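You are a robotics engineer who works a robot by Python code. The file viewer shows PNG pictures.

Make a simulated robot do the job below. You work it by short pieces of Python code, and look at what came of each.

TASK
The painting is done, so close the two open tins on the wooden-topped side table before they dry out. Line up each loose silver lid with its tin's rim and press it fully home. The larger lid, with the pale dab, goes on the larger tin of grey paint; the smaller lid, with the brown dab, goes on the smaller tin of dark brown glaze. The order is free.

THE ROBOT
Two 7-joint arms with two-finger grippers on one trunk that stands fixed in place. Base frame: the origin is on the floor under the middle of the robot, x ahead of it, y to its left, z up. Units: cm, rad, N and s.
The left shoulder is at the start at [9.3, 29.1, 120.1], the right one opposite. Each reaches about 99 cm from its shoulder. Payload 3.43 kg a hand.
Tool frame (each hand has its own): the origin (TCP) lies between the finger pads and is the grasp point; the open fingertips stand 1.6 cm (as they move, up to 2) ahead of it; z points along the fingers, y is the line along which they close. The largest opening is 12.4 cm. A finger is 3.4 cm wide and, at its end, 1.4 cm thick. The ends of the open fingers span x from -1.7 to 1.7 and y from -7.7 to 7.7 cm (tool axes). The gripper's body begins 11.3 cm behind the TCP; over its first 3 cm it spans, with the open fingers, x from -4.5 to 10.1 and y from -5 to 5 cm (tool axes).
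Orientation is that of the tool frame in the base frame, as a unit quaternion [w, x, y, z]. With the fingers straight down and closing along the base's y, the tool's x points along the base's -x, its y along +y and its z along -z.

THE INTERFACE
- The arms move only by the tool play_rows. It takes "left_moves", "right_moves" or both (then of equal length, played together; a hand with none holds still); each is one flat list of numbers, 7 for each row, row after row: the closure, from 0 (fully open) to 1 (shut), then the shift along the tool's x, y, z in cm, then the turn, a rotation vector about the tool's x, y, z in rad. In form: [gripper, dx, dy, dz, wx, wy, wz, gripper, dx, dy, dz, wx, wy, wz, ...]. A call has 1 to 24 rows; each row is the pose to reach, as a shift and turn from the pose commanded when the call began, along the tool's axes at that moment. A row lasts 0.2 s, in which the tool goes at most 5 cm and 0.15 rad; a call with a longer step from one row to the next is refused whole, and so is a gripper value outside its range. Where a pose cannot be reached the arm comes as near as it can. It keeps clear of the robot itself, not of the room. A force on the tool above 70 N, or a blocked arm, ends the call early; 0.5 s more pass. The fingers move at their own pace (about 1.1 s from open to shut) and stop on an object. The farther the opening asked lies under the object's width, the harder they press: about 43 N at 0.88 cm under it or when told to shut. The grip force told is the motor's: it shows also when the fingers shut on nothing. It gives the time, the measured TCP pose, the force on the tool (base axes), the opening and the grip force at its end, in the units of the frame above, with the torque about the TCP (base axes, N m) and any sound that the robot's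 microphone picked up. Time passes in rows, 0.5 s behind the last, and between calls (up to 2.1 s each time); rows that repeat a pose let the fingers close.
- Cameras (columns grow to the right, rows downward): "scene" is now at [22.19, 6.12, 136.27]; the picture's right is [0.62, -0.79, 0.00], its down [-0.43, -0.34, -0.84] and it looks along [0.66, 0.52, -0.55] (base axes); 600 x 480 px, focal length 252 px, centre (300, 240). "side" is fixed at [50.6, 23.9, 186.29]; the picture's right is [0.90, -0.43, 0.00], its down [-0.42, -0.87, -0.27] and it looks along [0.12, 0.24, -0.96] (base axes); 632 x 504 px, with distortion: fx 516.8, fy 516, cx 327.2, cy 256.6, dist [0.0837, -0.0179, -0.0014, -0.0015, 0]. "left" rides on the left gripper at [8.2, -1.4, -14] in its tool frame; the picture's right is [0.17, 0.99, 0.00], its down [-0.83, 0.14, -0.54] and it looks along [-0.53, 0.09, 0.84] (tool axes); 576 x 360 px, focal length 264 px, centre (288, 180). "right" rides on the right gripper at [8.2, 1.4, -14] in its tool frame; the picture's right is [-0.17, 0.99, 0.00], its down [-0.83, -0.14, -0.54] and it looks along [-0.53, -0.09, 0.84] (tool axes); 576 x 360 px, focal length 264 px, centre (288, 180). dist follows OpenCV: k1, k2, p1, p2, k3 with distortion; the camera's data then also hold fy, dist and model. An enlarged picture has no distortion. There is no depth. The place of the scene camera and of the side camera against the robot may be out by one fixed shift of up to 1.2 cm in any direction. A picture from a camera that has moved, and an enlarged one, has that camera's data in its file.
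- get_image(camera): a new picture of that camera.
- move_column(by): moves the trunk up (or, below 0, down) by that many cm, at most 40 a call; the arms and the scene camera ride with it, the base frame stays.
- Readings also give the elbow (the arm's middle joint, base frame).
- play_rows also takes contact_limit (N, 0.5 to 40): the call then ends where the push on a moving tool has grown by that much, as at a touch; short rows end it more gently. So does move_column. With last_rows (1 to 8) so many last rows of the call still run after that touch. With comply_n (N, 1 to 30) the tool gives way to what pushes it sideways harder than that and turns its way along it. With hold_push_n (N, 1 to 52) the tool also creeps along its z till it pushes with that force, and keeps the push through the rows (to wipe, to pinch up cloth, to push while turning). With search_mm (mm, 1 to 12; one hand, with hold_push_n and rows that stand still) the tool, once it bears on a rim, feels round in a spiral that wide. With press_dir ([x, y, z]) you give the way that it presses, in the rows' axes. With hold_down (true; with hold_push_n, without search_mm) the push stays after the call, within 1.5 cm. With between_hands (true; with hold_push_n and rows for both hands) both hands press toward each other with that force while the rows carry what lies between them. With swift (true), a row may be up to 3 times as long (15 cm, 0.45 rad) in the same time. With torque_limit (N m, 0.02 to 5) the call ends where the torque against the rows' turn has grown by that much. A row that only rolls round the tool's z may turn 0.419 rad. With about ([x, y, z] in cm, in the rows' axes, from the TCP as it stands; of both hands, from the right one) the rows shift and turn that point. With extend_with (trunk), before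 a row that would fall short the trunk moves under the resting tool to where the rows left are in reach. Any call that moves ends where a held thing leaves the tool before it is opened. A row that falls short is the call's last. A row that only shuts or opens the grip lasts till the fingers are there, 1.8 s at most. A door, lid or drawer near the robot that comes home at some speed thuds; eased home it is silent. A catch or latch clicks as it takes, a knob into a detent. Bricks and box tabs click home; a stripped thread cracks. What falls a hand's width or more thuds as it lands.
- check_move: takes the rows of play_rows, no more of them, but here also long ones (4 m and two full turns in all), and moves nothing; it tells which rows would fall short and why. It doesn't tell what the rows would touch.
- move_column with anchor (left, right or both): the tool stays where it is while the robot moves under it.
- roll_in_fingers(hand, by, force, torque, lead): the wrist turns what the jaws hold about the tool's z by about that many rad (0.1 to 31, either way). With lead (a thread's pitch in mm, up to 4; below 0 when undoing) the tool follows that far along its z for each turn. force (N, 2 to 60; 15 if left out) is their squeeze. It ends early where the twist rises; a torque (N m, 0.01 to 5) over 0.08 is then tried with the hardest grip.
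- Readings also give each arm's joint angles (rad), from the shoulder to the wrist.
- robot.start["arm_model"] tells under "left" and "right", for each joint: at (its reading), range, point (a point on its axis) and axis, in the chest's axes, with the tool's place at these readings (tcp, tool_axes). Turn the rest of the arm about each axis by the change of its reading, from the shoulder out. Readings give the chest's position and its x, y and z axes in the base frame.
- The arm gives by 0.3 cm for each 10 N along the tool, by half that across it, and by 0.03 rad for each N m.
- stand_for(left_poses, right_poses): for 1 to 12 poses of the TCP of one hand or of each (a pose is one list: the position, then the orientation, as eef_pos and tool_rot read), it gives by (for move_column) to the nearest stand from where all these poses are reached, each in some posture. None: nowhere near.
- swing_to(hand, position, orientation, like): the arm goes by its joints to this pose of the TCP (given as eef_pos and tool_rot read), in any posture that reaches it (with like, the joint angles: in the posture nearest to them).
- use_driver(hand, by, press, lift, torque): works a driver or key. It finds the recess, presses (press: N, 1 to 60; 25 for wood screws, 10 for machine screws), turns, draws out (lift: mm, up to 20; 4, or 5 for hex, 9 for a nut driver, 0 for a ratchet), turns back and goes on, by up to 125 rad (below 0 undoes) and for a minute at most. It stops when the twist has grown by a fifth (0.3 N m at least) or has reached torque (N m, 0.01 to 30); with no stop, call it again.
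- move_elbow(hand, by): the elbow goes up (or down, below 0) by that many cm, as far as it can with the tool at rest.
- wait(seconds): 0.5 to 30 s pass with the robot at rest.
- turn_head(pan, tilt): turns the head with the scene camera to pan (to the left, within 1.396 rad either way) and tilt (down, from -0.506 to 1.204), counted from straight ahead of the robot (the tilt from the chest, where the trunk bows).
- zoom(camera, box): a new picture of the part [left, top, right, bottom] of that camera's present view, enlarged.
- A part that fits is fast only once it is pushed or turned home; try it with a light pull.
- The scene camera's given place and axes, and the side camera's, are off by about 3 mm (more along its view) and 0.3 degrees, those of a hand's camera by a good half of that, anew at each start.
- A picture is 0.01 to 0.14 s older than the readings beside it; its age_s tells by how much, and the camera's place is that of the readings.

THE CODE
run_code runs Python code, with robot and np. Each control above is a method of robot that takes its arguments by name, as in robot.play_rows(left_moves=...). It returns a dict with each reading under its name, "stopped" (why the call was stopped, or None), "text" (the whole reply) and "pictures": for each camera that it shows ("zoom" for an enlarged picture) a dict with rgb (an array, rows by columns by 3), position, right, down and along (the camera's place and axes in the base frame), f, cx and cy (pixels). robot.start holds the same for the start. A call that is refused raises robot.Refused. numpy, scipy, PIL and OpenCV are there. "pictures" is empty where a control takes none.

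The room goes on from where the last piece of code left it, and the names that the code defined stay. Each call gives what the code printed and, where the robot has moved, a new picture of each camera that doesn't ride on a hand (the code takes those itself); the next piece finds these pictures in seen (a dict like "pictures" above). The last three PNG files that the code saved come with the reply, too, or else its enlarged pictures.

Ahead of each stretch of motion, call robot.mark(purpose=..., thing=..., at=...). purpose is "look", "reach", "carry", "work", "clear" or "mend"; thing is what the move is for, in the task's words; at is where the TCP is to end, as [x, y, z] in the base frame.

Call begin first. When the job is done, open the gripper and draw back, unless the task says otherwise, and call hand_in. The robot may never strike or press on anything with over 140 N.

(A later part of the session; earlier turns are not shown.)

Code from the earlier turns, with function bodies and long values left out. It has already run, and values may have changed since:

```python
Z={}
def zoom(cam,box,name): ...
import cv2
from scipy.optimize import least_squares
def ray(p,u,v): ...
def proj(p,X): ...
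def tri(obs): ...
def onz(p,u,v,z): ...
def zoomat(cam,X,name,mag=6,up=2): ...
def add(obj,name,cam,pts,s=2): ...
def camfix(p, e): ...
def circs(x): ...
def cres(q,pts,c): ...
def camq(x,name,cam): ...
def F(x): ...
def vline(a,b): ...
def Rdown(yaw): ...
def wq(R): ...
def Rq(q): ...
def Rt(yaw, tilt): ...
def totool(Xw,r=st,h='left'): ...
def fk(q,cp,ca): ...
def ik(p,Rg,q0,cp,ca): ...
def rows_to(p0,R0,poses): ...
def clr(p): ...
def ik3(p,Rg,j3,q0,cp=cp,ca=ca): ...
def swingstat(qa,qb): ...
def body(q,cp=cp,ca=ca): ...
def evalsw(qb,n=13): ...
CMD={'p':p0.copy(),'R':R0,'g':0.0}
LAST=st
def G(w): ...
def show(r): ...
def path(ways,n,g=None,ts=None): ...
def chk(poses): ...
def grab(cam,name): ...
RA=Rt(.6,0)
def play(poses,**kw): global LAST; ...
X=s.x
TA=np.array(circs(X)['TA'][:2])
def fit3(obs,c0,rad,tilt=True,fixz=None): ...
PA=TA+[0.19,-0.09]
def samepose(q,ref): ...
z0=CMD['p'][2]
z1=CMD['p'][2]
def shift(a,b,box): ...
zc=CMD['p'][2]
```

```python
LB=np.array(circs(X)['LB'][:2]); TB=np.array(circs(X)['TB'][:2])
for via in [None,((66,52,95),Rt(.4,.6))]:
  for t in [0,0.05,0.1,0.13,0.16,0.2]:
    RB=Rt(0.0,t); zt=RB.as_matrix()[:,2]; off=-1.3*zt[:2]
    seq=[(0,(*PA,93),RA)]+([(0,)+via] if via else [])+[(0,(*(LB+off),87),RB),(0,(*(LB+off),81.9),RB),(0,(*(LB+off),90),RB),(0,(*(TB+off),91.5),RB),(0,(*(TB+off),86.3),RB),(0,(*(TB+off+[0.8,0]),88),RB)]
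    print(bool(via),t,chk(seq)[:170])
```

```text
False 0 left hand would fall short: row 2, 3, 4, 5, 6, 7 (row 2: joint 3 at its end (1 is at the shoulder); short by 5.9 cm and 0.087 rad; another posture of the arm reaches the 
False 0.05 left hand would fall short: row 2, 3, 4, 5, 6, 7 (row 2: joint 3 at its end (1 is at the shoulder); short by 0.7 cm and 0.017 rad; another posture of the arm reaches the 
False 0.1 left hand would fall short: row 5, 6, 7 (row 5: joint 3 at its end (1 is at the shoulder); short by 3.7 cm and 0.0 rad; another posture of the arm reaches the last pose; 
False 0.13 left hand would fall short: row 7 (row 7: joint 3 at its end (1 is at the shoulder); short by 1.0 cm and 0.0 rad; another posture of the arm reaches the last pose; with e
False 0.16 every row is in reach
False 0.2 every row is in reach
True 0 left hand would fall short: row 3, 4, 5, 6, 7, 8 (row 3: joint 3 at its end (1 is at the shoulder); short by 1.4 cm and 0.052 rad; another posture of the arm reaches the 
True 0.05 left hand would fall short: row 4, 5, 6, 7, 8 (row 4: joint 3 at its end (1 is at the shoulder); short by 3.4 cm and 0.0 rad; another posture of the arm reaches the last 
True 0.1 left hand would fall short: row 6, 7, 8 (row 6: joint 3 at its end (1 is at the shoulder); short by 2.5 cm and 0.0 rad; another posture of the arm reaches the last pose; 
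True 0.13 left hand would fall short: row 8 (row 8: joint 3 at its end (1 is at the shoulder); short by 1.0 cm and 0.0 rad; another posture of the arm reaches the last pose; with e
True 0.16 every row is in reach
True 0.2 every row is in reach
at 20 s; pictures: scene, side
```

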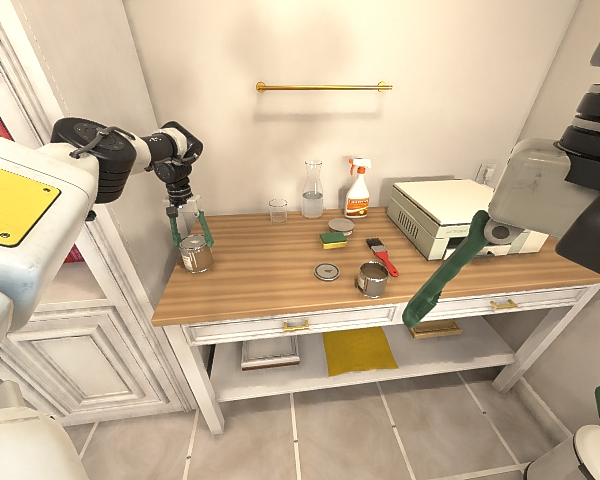

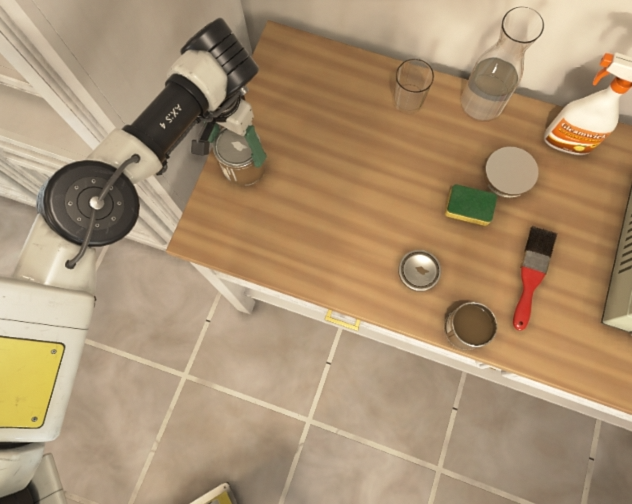

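```python
RB=Rt(0.0,0.16); zt=RB.as_matrix()[:,2]; xt=RB.as_matrix()[:,0]
off=-(1.3*zt+0.1*xt)[:2]
robot.mark(purpose='clear',thing='larger lid on the tin of grey paint',at=[*PA,93.5])
r=play([(G(8.3),(*PA,89.8),RA),(G(11.3),(*PA,89.8),RA)])
assert r['left_finger_gap']>10.8
ps=path([((PA[0]+0.1,PA[1]-0.2,93.0),RA),((60,70,95),Rt(.5,.04)),((74,47,92.5),Rt(.13,.13)),((*(LB+off),86.5),RB)],20,ts=[0,0.17,0.33,0.72,1])
ps=[(G(11.3) if i<7 else G(10.0),p,R) for i,(g,p,R) in enumerate(ps)]
A=np.array(rows_to(CMD['p'],CMD['R'],ps)).reshape(-1,7); print(np.linalg.norm(np.diff(A[:,1:4],axis=0),axis=1).max())
t=chk(ps);print(t)
if t.startswith('every'):
    robot.mark(purpose='reach',thing='smaller lid with the brown dab',at=[*(LB+off),82.1])
    r=play(ps); R10=LAST
    grab('left','l10')
    zoomat('left',[*LB,80.8],'l10B',mag=2.6)
    zoomat('left',[*TB,85],'l10T',mag=1.8)
```

```text
t 20.4 stop None pos [56.39, 76.92, 89.7] z-axis [-0.003 -0.003 -1.   ] F [-0.5, 0.1, -0.8] M [0.04, 0.01, 0.02] gap 11.33 grip 0.1 q [2.389, 0.902, -2.395, 0.557, -1.346, 0.613, 1.836]
4.894675211469928
every row is in reach
t 24.9 stop None pos [79.66, 39.16, 86.36] z-axis [ 0.161  0.002 -0.987] F [-0.2, -0.6, -0.3] M [0.03, 0.02, 0.0] gap 10.04 grip 0.0 q [2.271, 0.354, -2.173, 0.703, -1.115, 0.428, 2.03]
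at 25 s; pictures: scene, side, l10.png, l10B.png, l10T.png
```

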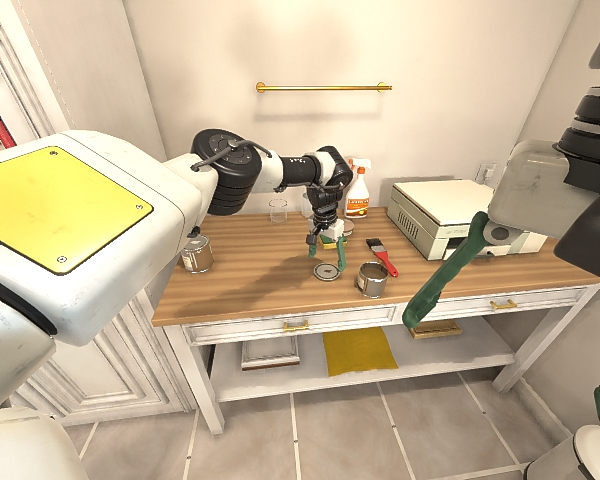

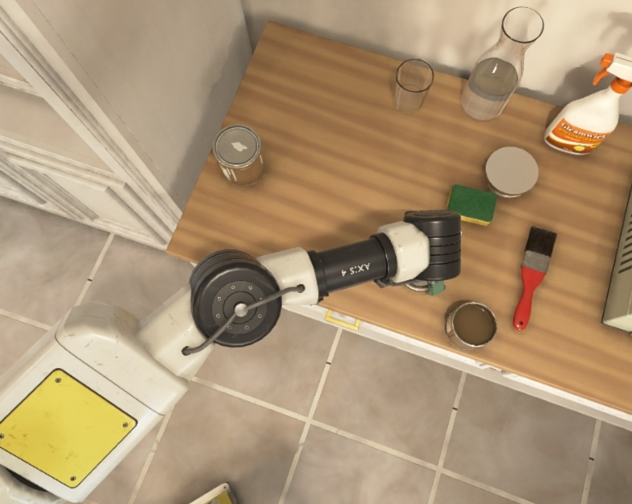

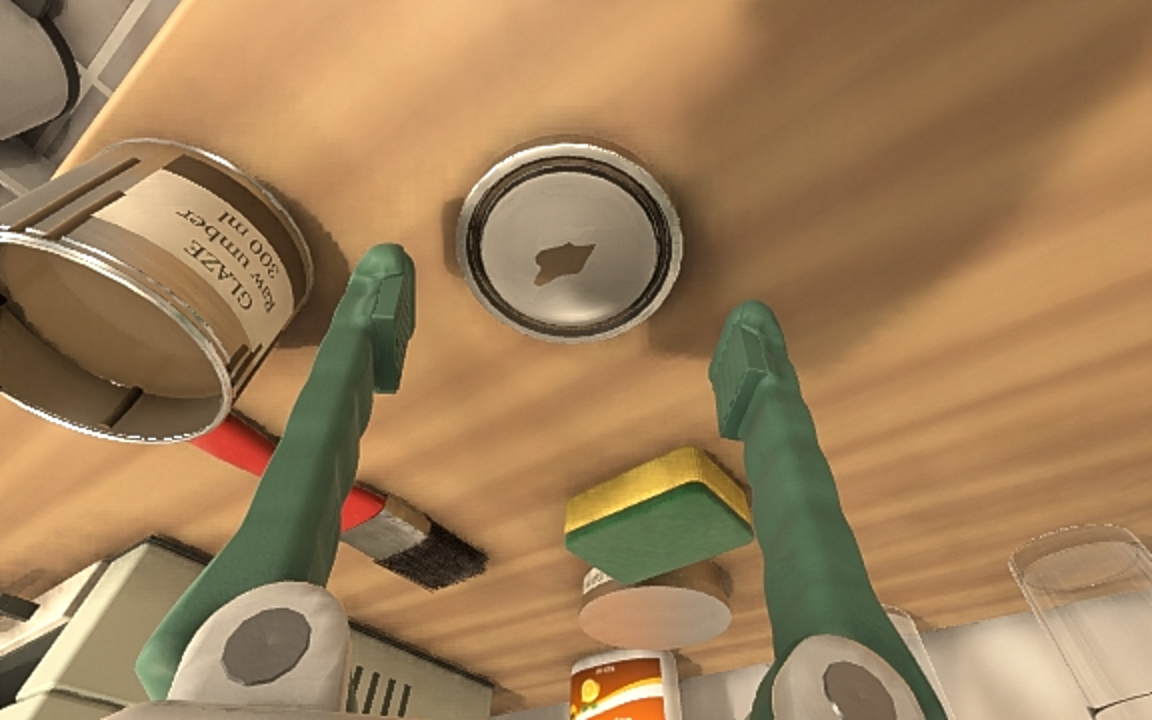

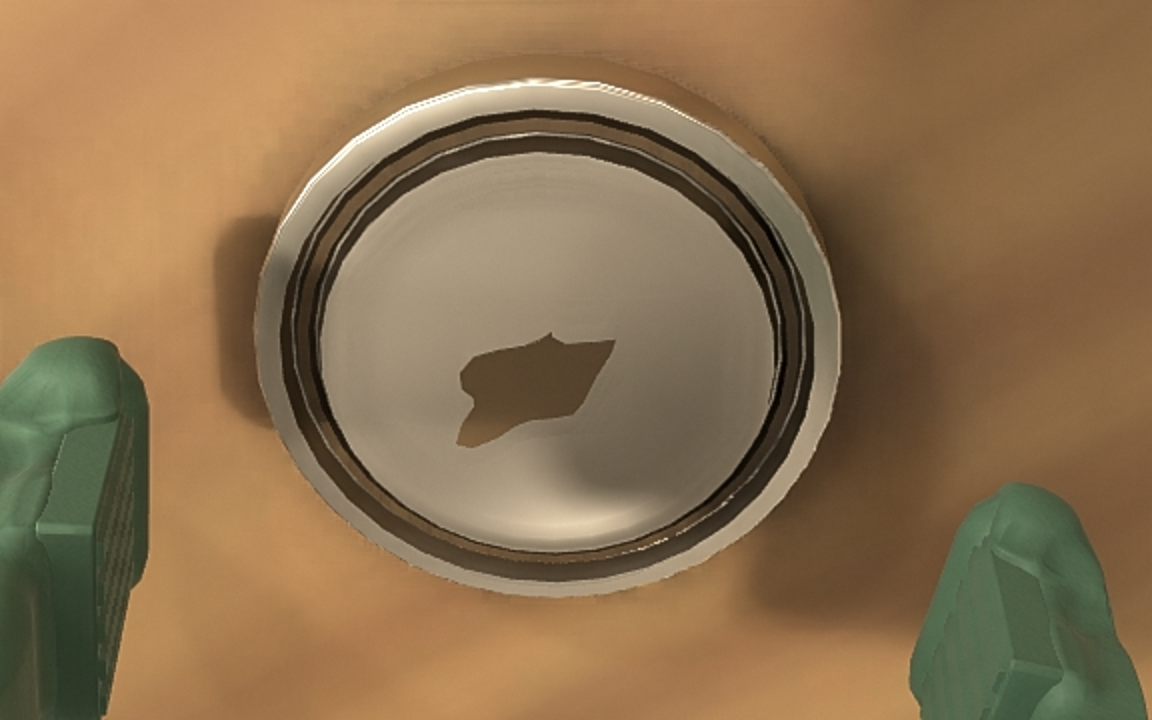

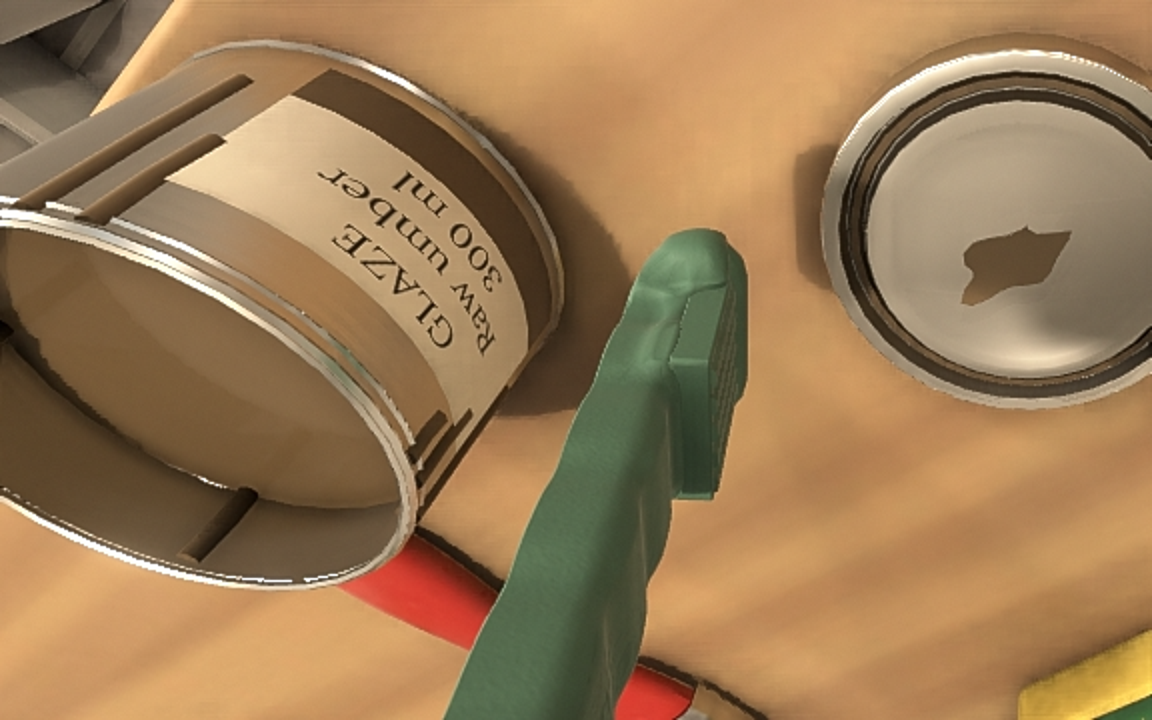

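```python
pLB=[(540,77),(650,94),(750,150),(818,235),(842,335),(822,430),(760,515),(665,577),(555,598),(450,579),(350,524),(282,440),(255,330),(275,235),(340,150),(430,97)]
pTB=[(10,220),(100,237),(200,281),(300,343),(375,418),(409,490),(398,545),(350,575),(280,585),(180,573),(90,541),(5,494)]
pTBb=[(200,54),(270,43),(350,59),(430,98),(500,158),(548,230),(560,290)]
print(fit3([(camq(X,'l10B','left'),pLB)],[*LB,80.8],4.373,tilt=False))
print(fit3([(camq(X,'l10T','left'),pTB)],[*TB,86.8],4.142,tilt=False))
add('LB','l10B','left',pLB); add('TB','l10T','left',pTB); add('TBb','l10T','left',pTBb)
s=least_squares(F,X); X=s.x
for k,v in circs(X).items(): print(k,np.array(v))
print(X[18:42].reshape(4,6),X[42:]); print(np.sqrt(np.mean(s.fun**2)), CMD['p'])
```

```text
(array([79.891, 39.116, 80.811,  0.   ,  0.   ]), 0.022)
(array([82.49 , 24.424, 86.912,  0.   ,  0.   ]), 0.026)
LA [59.925 58.724 81.007  4.878]
LAb [59.925 58.724 80.208  4.878]
LB [79.783 38.978 81.038  4.377]
LBb [79.783 38.978 80.208  4.377]
TA [56.168 76.968 88.638  4.633]
TAb [56.168 76.968 80.308  4.701]
TB [82.389 24.258 87.085  4.155]
TBb [82.389 24.258 80.308  4.223]
[[ 0.04  -0.065  0.247 -0.001 -0.001  0.   ]
 [ 0.127 -0.029 -0.093 -0.002 -0.001 -0.001]
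 [ 0.304  0.073 -0.234  0.001 -0.002 -0.002]
 [ 0.179  0.081 -0.027  0.003 -0.    -0.002]] [ 0.557 -0.184 -0.168]
1.0216186722349356 [79.561 39.145 86.5  ]
at 25 s; pictures: none, as the robot has not moved
```

```python
GB=np.array([79.63,39.03])
robot.mark(purpose='reach',thing='smaller lid with the brown dab',at=[*GB,82.1])
r=play(path([((*GB,84.2),RB),((*GB,82.8),RB)],3,g=G(9.6)))
r=play([(G(9.6),(*GB,z),RB) for z in np.arange(82.62,81.5,-0.14)],contact_limit=3); R11=LAST
zoomat('left',[*LB,80.8],'l11B',mag=2)
zoomat('scene',[*LB,81],'c11B',mag=10)
print(CMD['p'])
```

```text
t 25.9 stop None pos [79.7, 38.97, 82.54] z-axis [ 0.161  0.002 -0.987] F [0.0, 0.3, -1.6] M [-0.02, 0.0, 0.02] gap 9.63 grip 0.1 q [2.201, 0.335, -2.166, 0.654, -1.073, 0.415, 2.026]
t 27.9 stop stopped in row 7 (left hand): the force on the tool changed by as much as was asked; the commanded pose now lies on the row's line, as far along as the tool got pos [79.58, 38.96, 82.07] z-axis [ 0.161  0.002 -0.987] F [0.0, -1.4, -0.1] M [-0.04, 0.03, 0.02] gap 9.63 grip 0.1 q [2.189, 0.335, -2.162, 0.648, -1.066, 0.41, 2.025]
["stopped in row 7 (left hand): the force on the tool changed by as much as was asked; the commanded pose now lies on the row's line, as far along as the tool got"]
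[79.63 39.03 82.07]
at 28 s; pictures: scene, side, l11B.png, c11B.png
```

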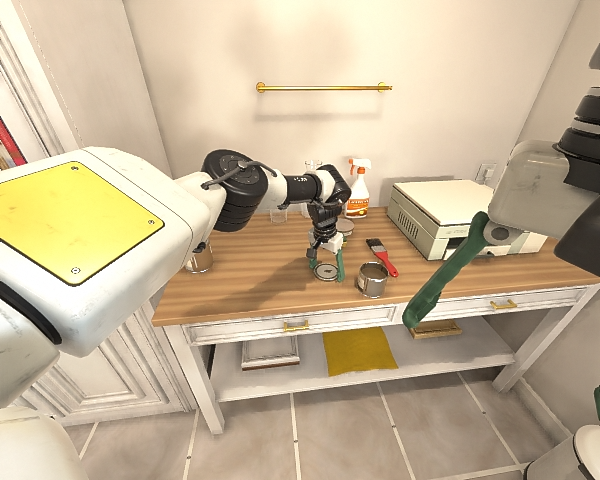

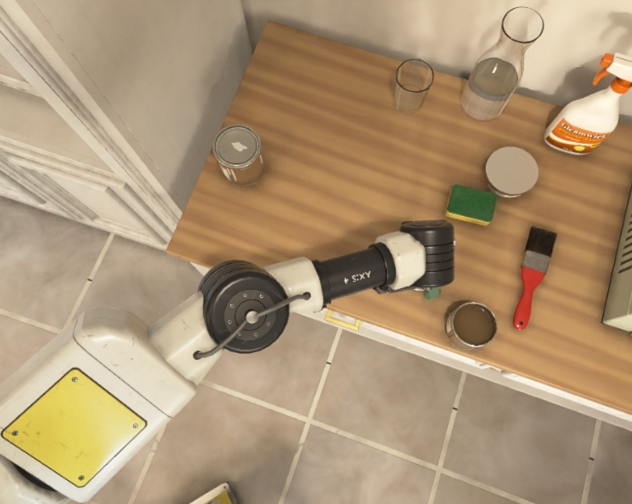

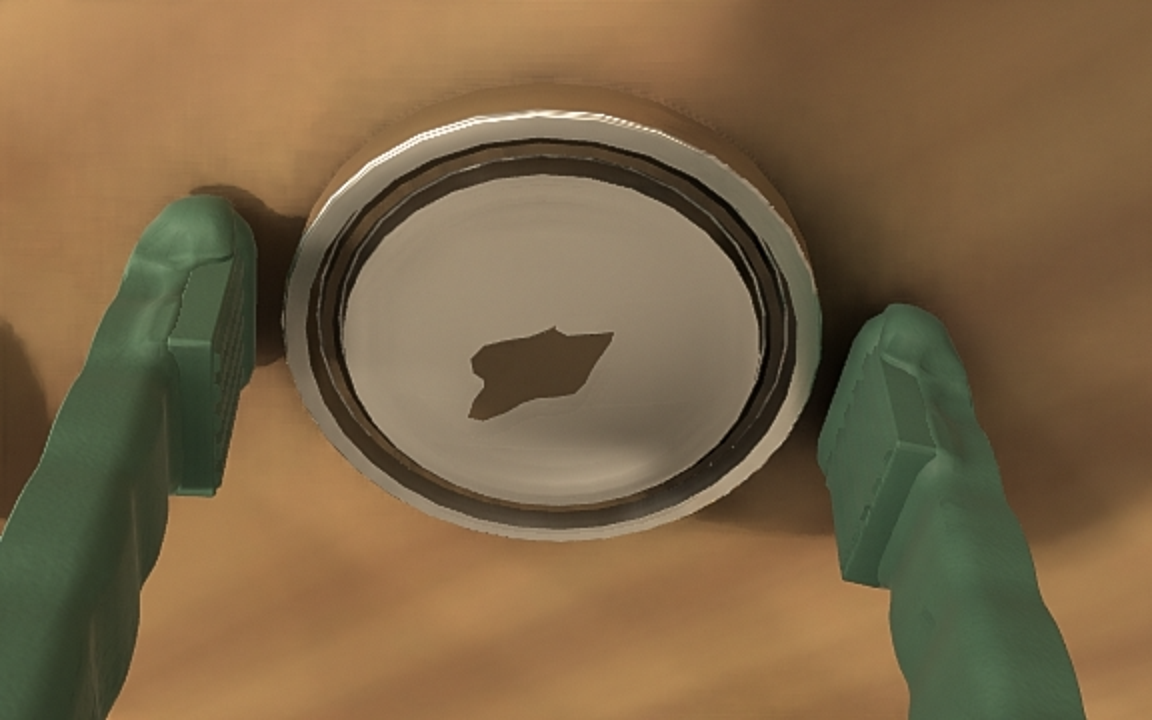

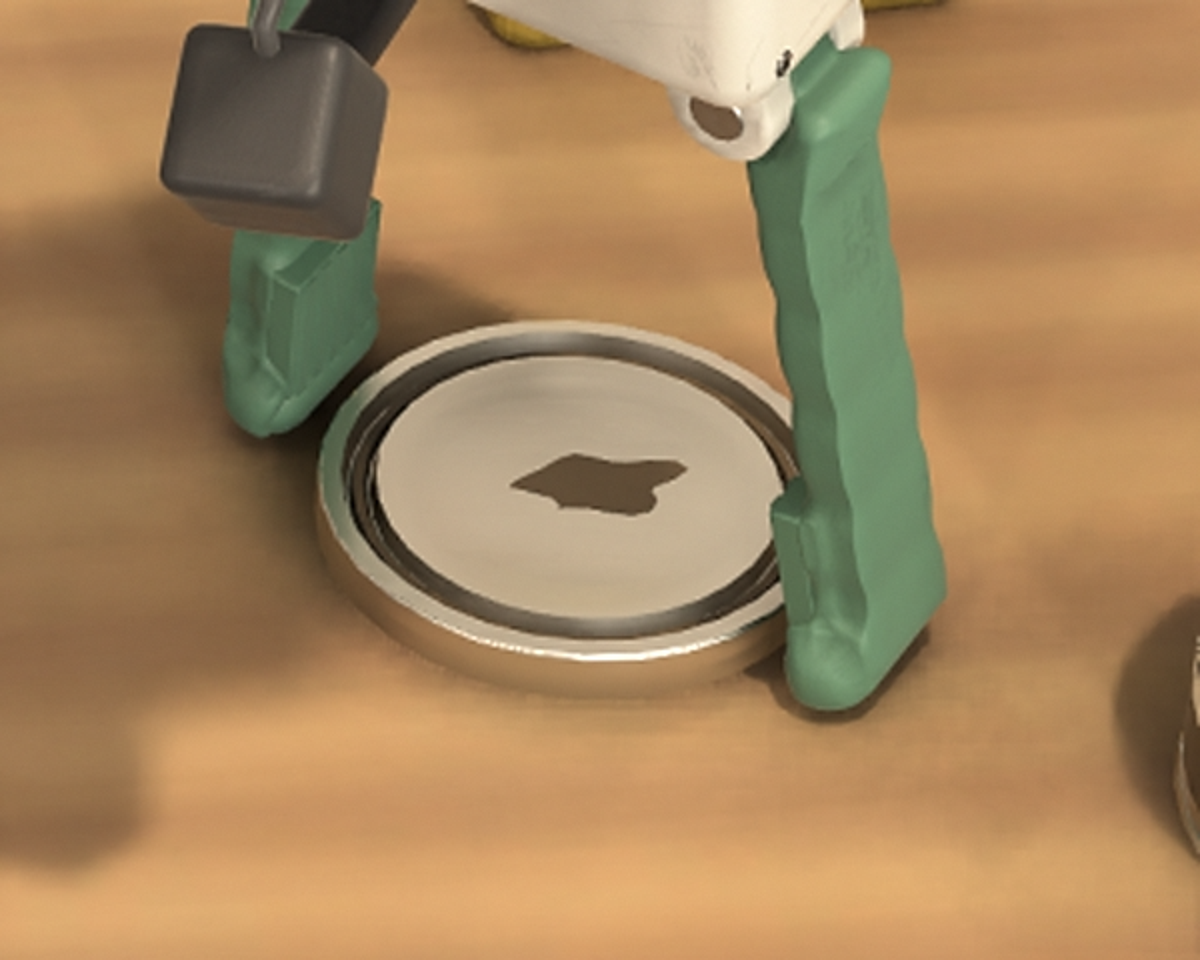

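```python
robot.mark(purpose='reach',thing='smaller lid with the brown dab',at=[*GB,82.07])
r=play([(G(8.9),(*GB,82.07),RB),(G(8.15),(*GB,82.07),RB)]); R12=LAST
zoomat('left',[*LB,80.8],'l12B',mag=2)
zoomat('scene',[*LB,81],'c12B',mag=10)
```

```text
t 28.9 stop None pos [79.77, 39.0, 82.08] z-axis [ 0.161  0.    -0.987] F [-0.6, -0.3, 0.7] M [-0.08, 0.06, 0.0] gap 8.67 grip 18.6 q [2.189, 0.332, -2.166, 0.639, -1.066, 0.417, 2.023]
at 29 s; pictures: scene, side, l12B.png, c12B.png
```

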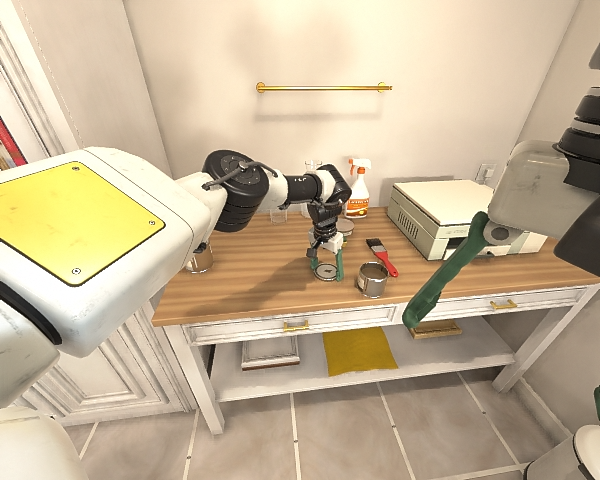

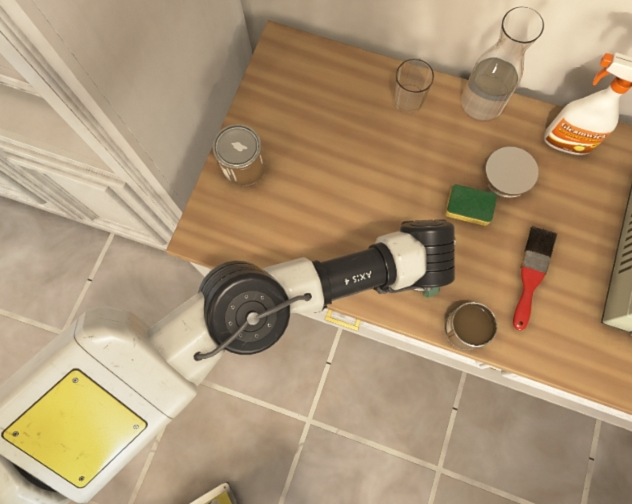

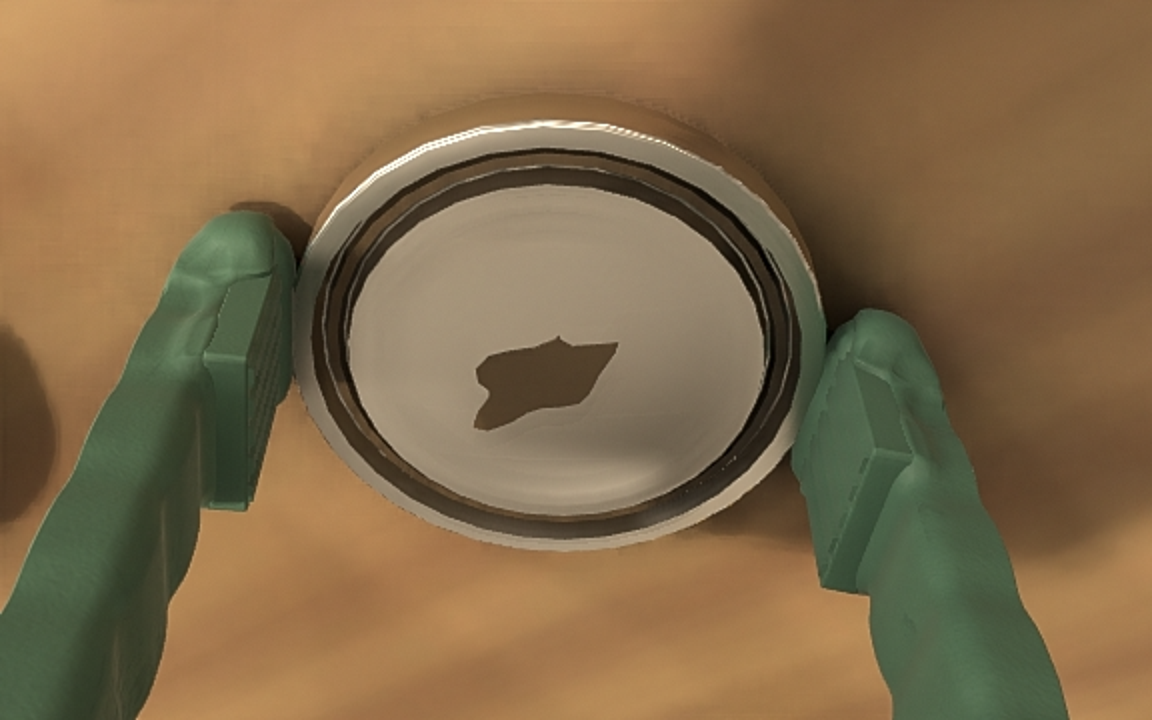

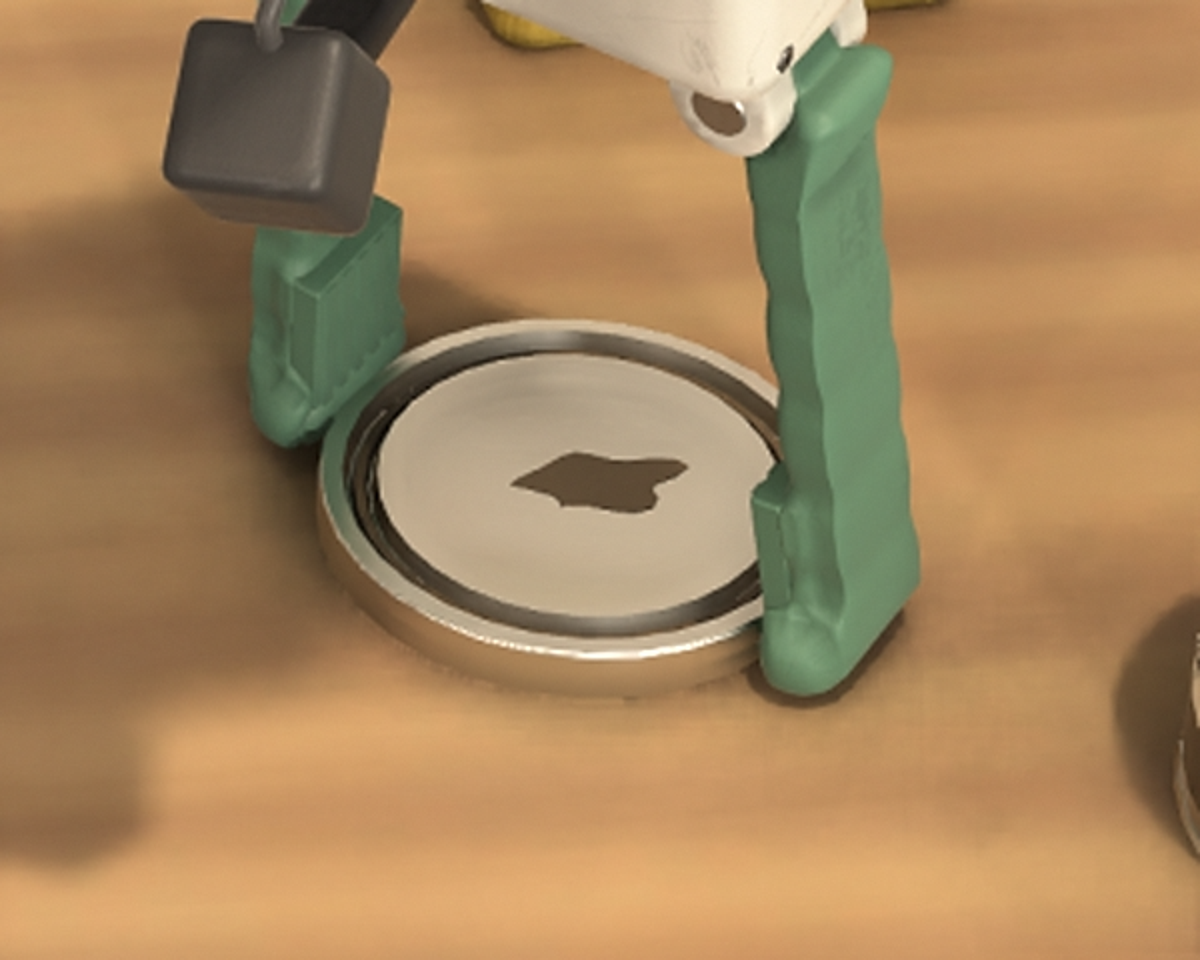

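```python
LB=np.array(circs(X)['LB'][:2]); TB=np.array(circs(X)['TB'][:2])
PB=GB+(TB-LB)
ps=path([((79.65,38.8,87),RB),((80.1,35.5,91.2),RB),((81.7,27,91.3),RB),((*PB,90.1),RB)],12)
t=chk(ps);print(t,PB)
if t.startswith('every'):
    robot.mark(purpose='carry',thing='smaller lid with the brown dab',at=[*PB,89.2])
    r=play(ps); R13=LAST
    zoomat('left',[*TB,87],'l13B',mag=1.6)
    zoomat('scene',[*TB,85],'c13B',mag=9)
    zoomat('side',[*TB,86],'s13B',mag=6)
```

```text
every row is in reach [82.236 24.309]
t 31.7 stop None pos [82.21, 24.33, 89.92] z-axis [ 0.161  0.004 -0.987] F [-0.2, 0.7, 0.1] M [0.04, 0.03, -0.01] gap 8.67 grip 18.4 q [2.253, -0.028, -2.344, 0.374, -1.171, 0.675, 2.135]
at 32 s; pictures: scene, side, l13B.png, c13B.png, s13B.png
```

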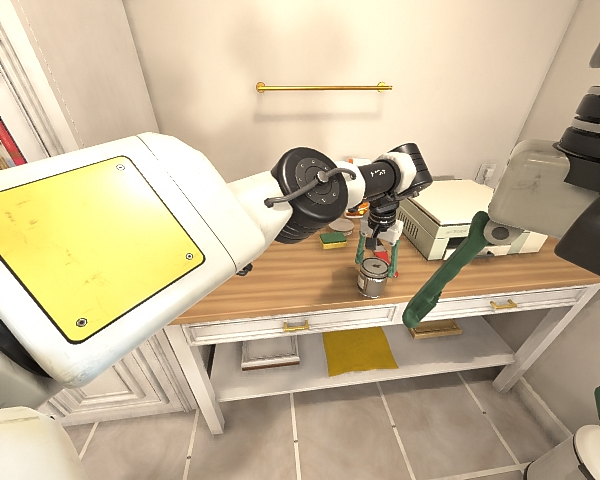

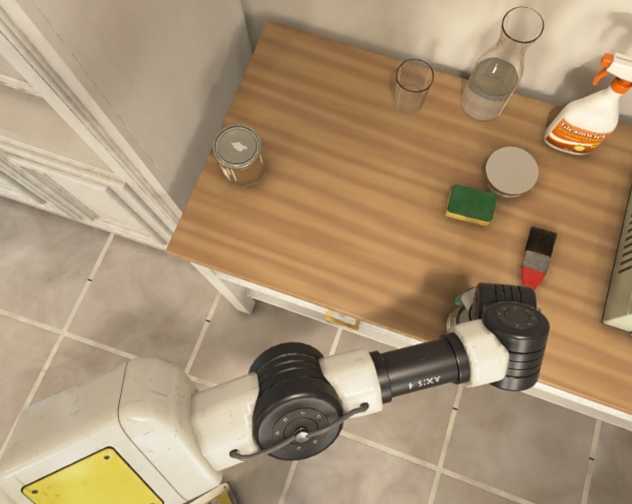

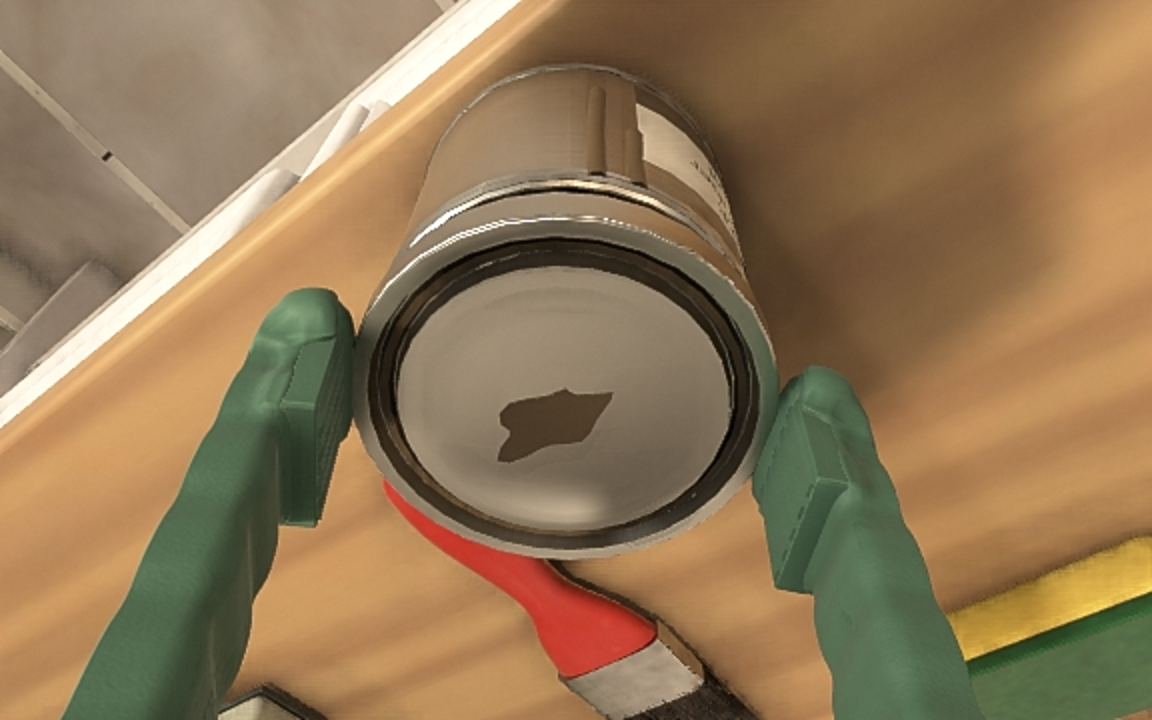

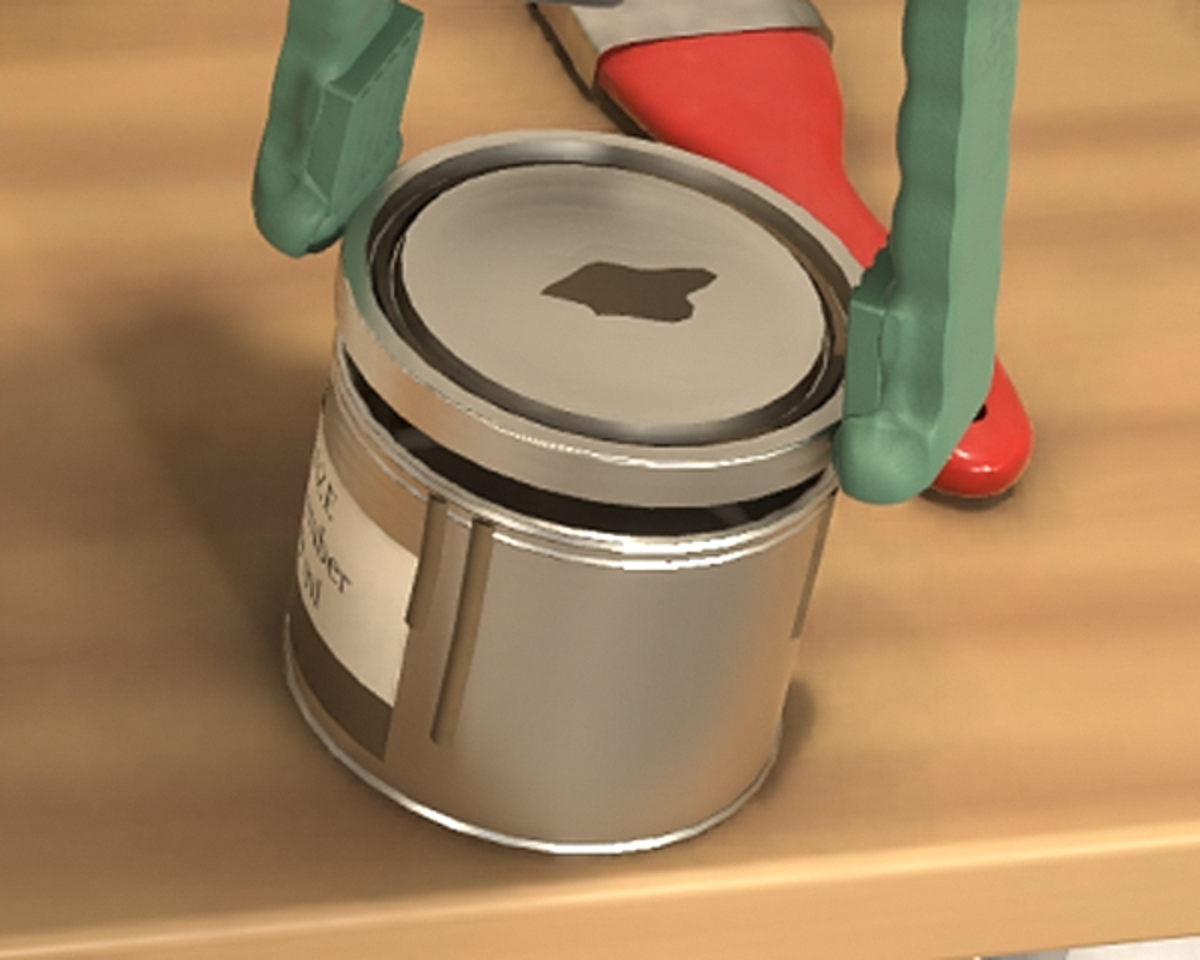

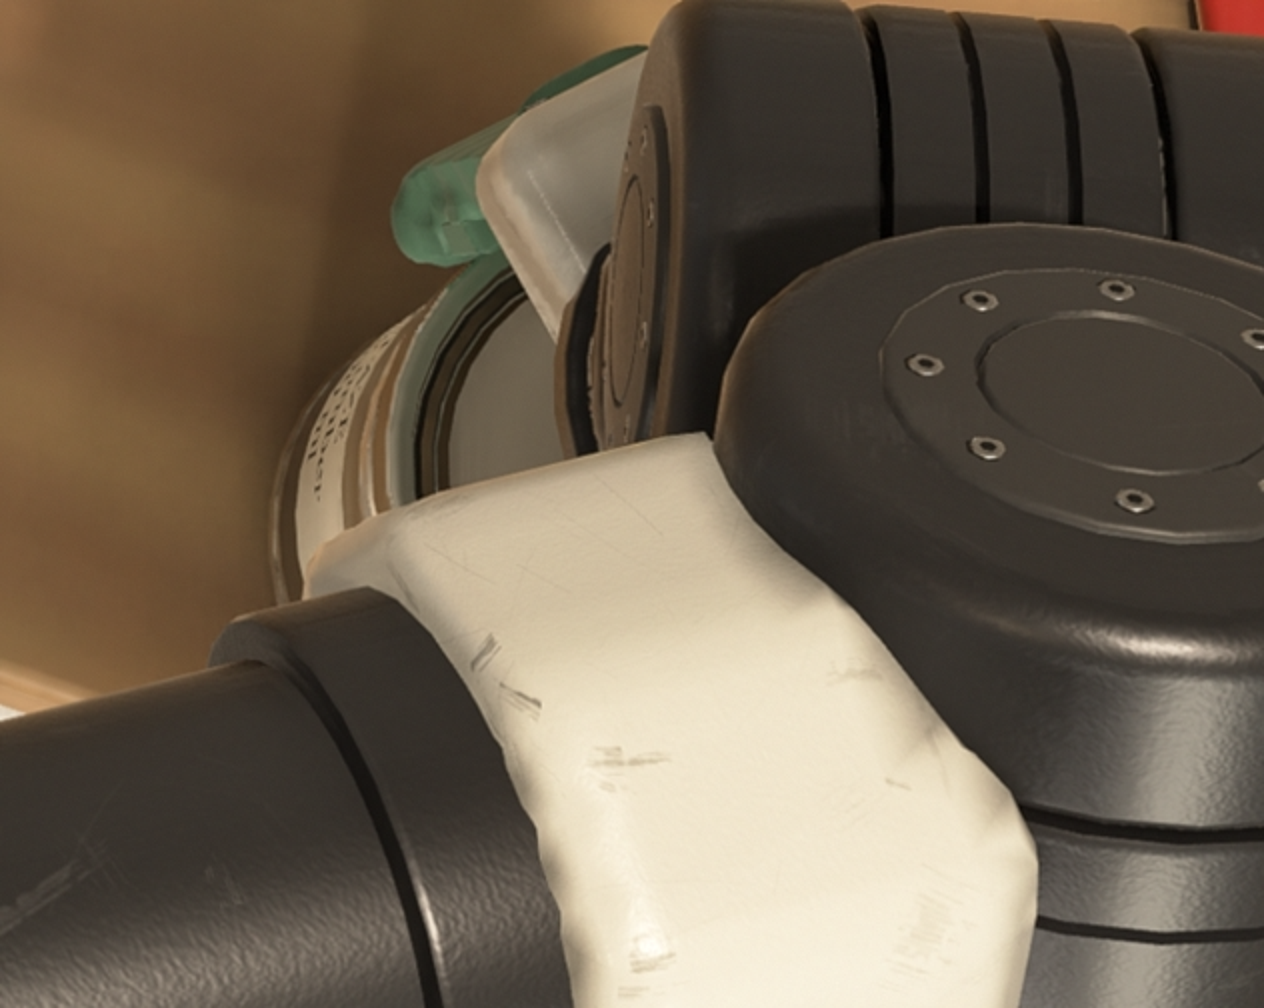

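```python
l,c,sd_=camq(X,'l13B','left'),camq(X,'c13B','scene'),camq(X,'s13B','side')
pl=[(560,215),(640,227),(710,265),(760,325),(779,385),(748,482),(700,523),(630,552),(565,558),(490,544),(420,508),(372,455),(354,385),(366,320),(410,265),(480,226)]
pc=[(550,129),(660,141),(770,186),(850,252),(450,140),(385,180),(342,250),(355,310),(420,380),(530,437),(660,467),(760,460),(825,432)]
ps_=[(470,262),(425,320),(396,390),(387,450),(392,500)]
print('lid all',fit3([(l,pl),(c,pc),(sd_,ps_)],[*TB,88.9],4.377))
print('lid hand',fit3([(l,pl)],[*TB,88.9],4.377,tilt=False), fit3([(l,pl)],[*TB,88.9],4.377))
for z in [88.8,88.9]:
    print(z,'scene',fit3([(c,pc)],[*TB,z],4.377,fixz=z),'hand',fit3([(l,pl)],[*TB,z],4.377,fixz=z,tilt=False),'side',fit3([(sd_,ps_)],[*TB,z],4.377,fixz=z,tilt=False))
print('rim scene',fit3([(c,[(337,365),(375,430),(450,487),(550,528),(650,545),(740,537),(810,505)])],[*TB,87.085],4.155,tilt=False,fixz=87.085))
print('bot scene',fit3([(c,[(287,660),(320,735),(410,806),(500,840),(590,851),(690,833),(760,780)])],[*TB,80.3],4.223,tilt=False,fixz=80.308))
print('rim hand',fit3([(l,[(420,240),(470,204),(530,186),(590,185),(650,203),(700,235)])],[*TB,87.085],4.155,tilt=False,fixz=87.085))
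print('bot hand',fit3([(l,[(432,160),(462,112),(510,79),(570,66),(630,76),(680,108),(708,150)])],[*TB,80.3],4.223,tilt=False,fixz=80.308))
```

```text
lid all (array([82.511, 24.294, 88.879,  0.   , -0.012]), 0.033)
lid hand (array([82.496, 24.329, 88.872,  0.   ,  0.   ]), 0.021) (array([82.508, 24.313, 88.853, -0.002, -0.014]), 0.015)
88.8 scene (array([82.633, 24.3  , 88.8  , -0.003, -0.009]), 0.034) hand (array([82.55 , 24.335, 88.8  ,  0.   ,  0.   ]), 0.029) side (array([82.557, 24.308, 88.8  ,  0.   ,  0.   ]), 0.008)
88.9 scene (array([82.509, 24.259, 88.9  , -0.001, -0.009]), 0.034) hand (array([82.475, 24.327, 88.9  ,  0.   ,  0.   ]), 0.022) side (array([82.528, 24.304, 88.9  ,  0.   ,  0.   ]), 0.008)
rim scene (array([82.429, 24.25 , 87.085,  0.   ,  0.   ]), 0.042)
bot scene (array([82.377, 24.267, 80.3  ,  0.   ,  0.   ]), 0.008)
rim hand (array([82.486, 24.264, 87.085,  0.   ,  0.   ]), 0.008)
bot hand (array([82.402, 24.247, 80.3  ,  0.   ,  0.   ]), 0.016)
at 32 s; pictures: none, as the robot has not moved
```

```python
PB=PB+[-0.12,-0.04]
robot.mark(purpose='carry',thing='smaller lid with the brown dab',at=[*PB,89.15])
r=play([(G(8.15),(*PB,z),RB) for z in [89.8,89.55,89.35,89.2,89.05,88.9,88.75,88.6,88.45]],contact_limit=5); R14=LAST
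CMD['p']=np.array([*PB,r['left_eef_pos'][2]]) if r['stopped'] else CMD['p']
zoomat('left',[*TB,87],'l14B',mag=1.6)
zoomat('scene',[*TB,85],'c14B',mag=10)
```

```text
t 33.7 stop stopped in row 7 (left hand): the force on the tool changed by as much as was asked; the commanded pose now lies on the row's line, as far along as the tool got pos [82.13, 24.28, 89.13] z-axis [ 0.161  0.004 -0.987] F [0.2, -0.2, 0.2] M [-0.01, -0.02, -0.01] gap 8.67 grip 18.6 q [2.241, -0.024, -2.327, 0.372, -1.168, 0.656, 2.133]
["stopped in row 7 (left hand): the force on the tool changed by as much as was asked; the commanded pose now lies on the row's line, as far along as the tool got"]
at 34 s; pictures: scene, side, l14B.png, c14B.png
```

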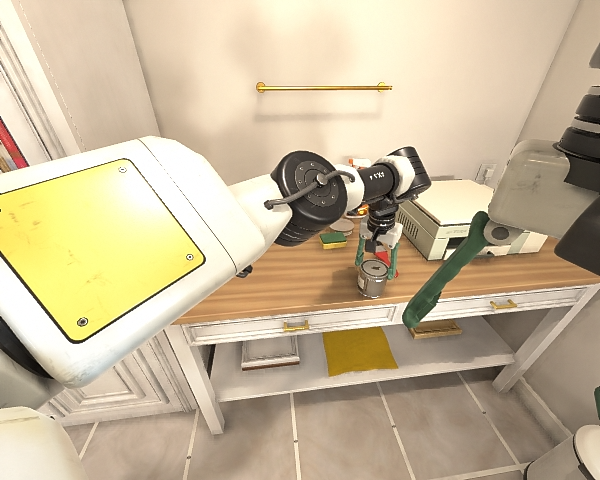

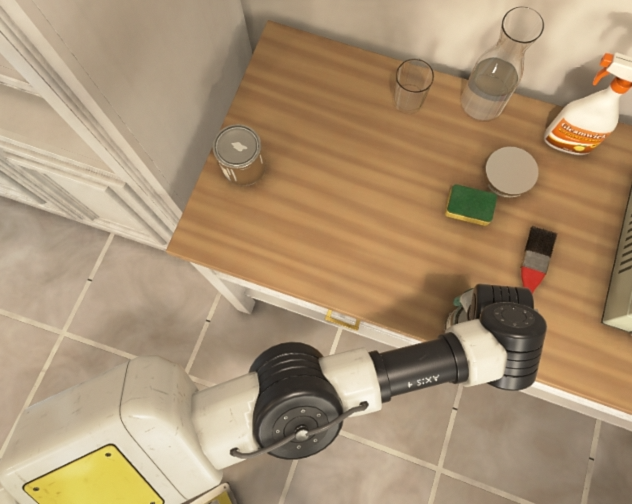

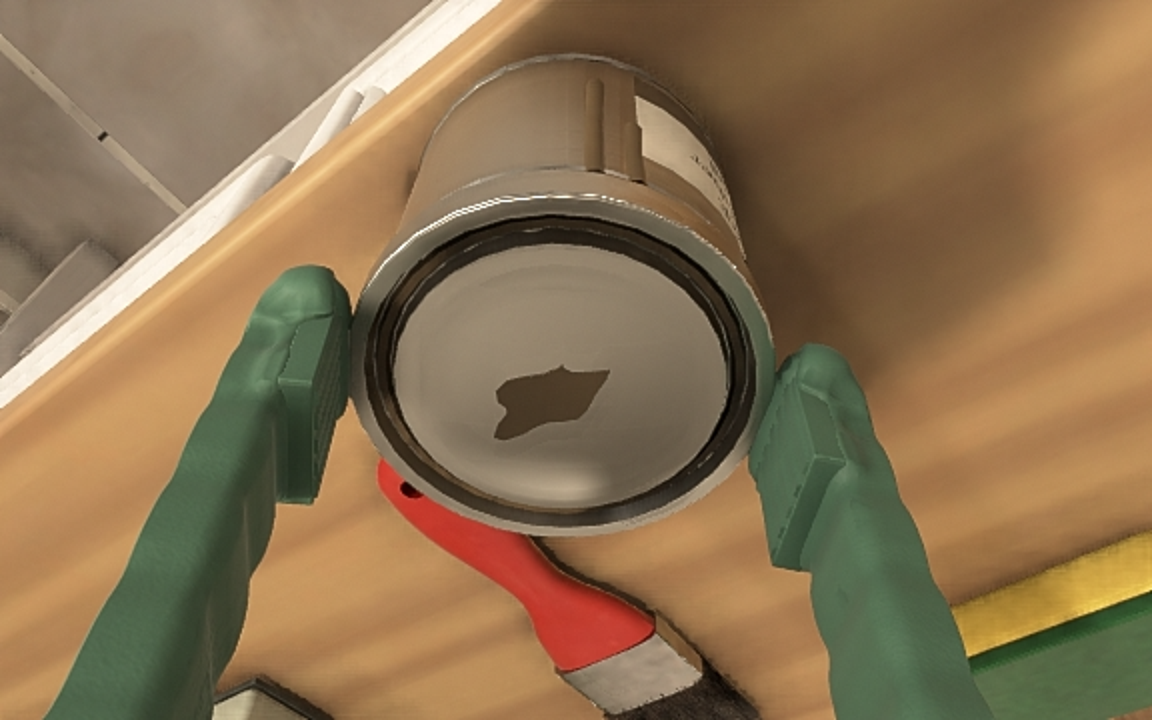

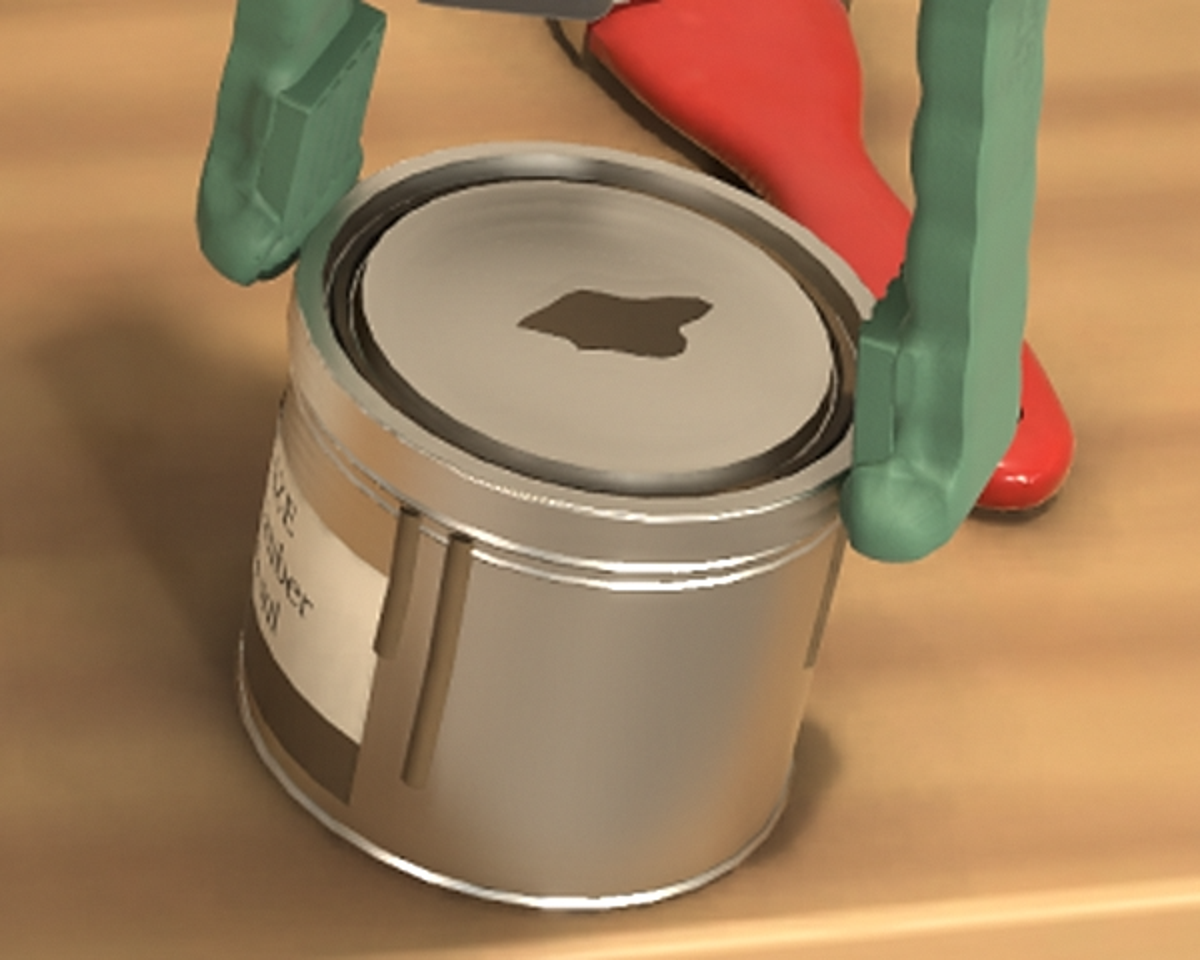

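```python
l,c=camq(X,'l14B','left'),camq(X,'c14B','scene')
dl=np.array([Z['l14B']['cx']-Z['l13B']['cx'],Z['l14B']['cy']-Z['l13B']['cy']])*2
print(dl)
a=fit3([(l,np.array(pl)+dl),(c,[(530,141),(650,156),(770,203),(865,282),(420,155),(350,194),(296,270),(305,335),(380,421),(500,486),(660,521),(770,511),(840,480)])],[*TB,88.1],4.377)
b=fit3([(c,[(240,690),(275,775),(370,852),(480,893),(580,904),(690,885),(770,825)]),(l,[(425,150),(458,100),(508,68),(570,56),(630,66),(682,98),(712,142)])],[*TB,80.3],4.223,tilt=False,fixz=80.308)
print(a,b)
if np.linalg.norm(a[0][:2]-b[0][:2])<0.13:
    robot.mark(purpose='work',thing='smaller lid on the tin of brown glaze',at=[*PB,88.7])
    z0=CMD['p'][2]
    r=play([(G(7.3),(*PB,z0-0.18*k),RB) for k in range(1,14)],contact_limit=40); R15=LAST
    zoomat('left',[*TB,87],'l15B',mag=1.6)
    zoomat('scene',[*TB,85],'c15B',mag=10)
```

```text
[ -3.2 -22.4]
(array([82.451, 24.234, 88.097, -0.001, -0.009]), 0.028) (array([82.361, 24.26 , 80.3  ,  0.   ,  0.   ]), 0.026)
t 36.5 stop None pos [82.17, 24.27, 88.95] z-axis [ 0.175  0.004 -0.985] F [-2.5, 1.4, 37.1] M [0.01, 0.01, -0.04] gap 8.67 grip 41.3 q [2.229, -0.021, -2.307, 0.365, -1.161, 0.632, 2.128]
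['heard: snap']
at 37 s; pictures: scene, side, l15B.png, c15B.png
```

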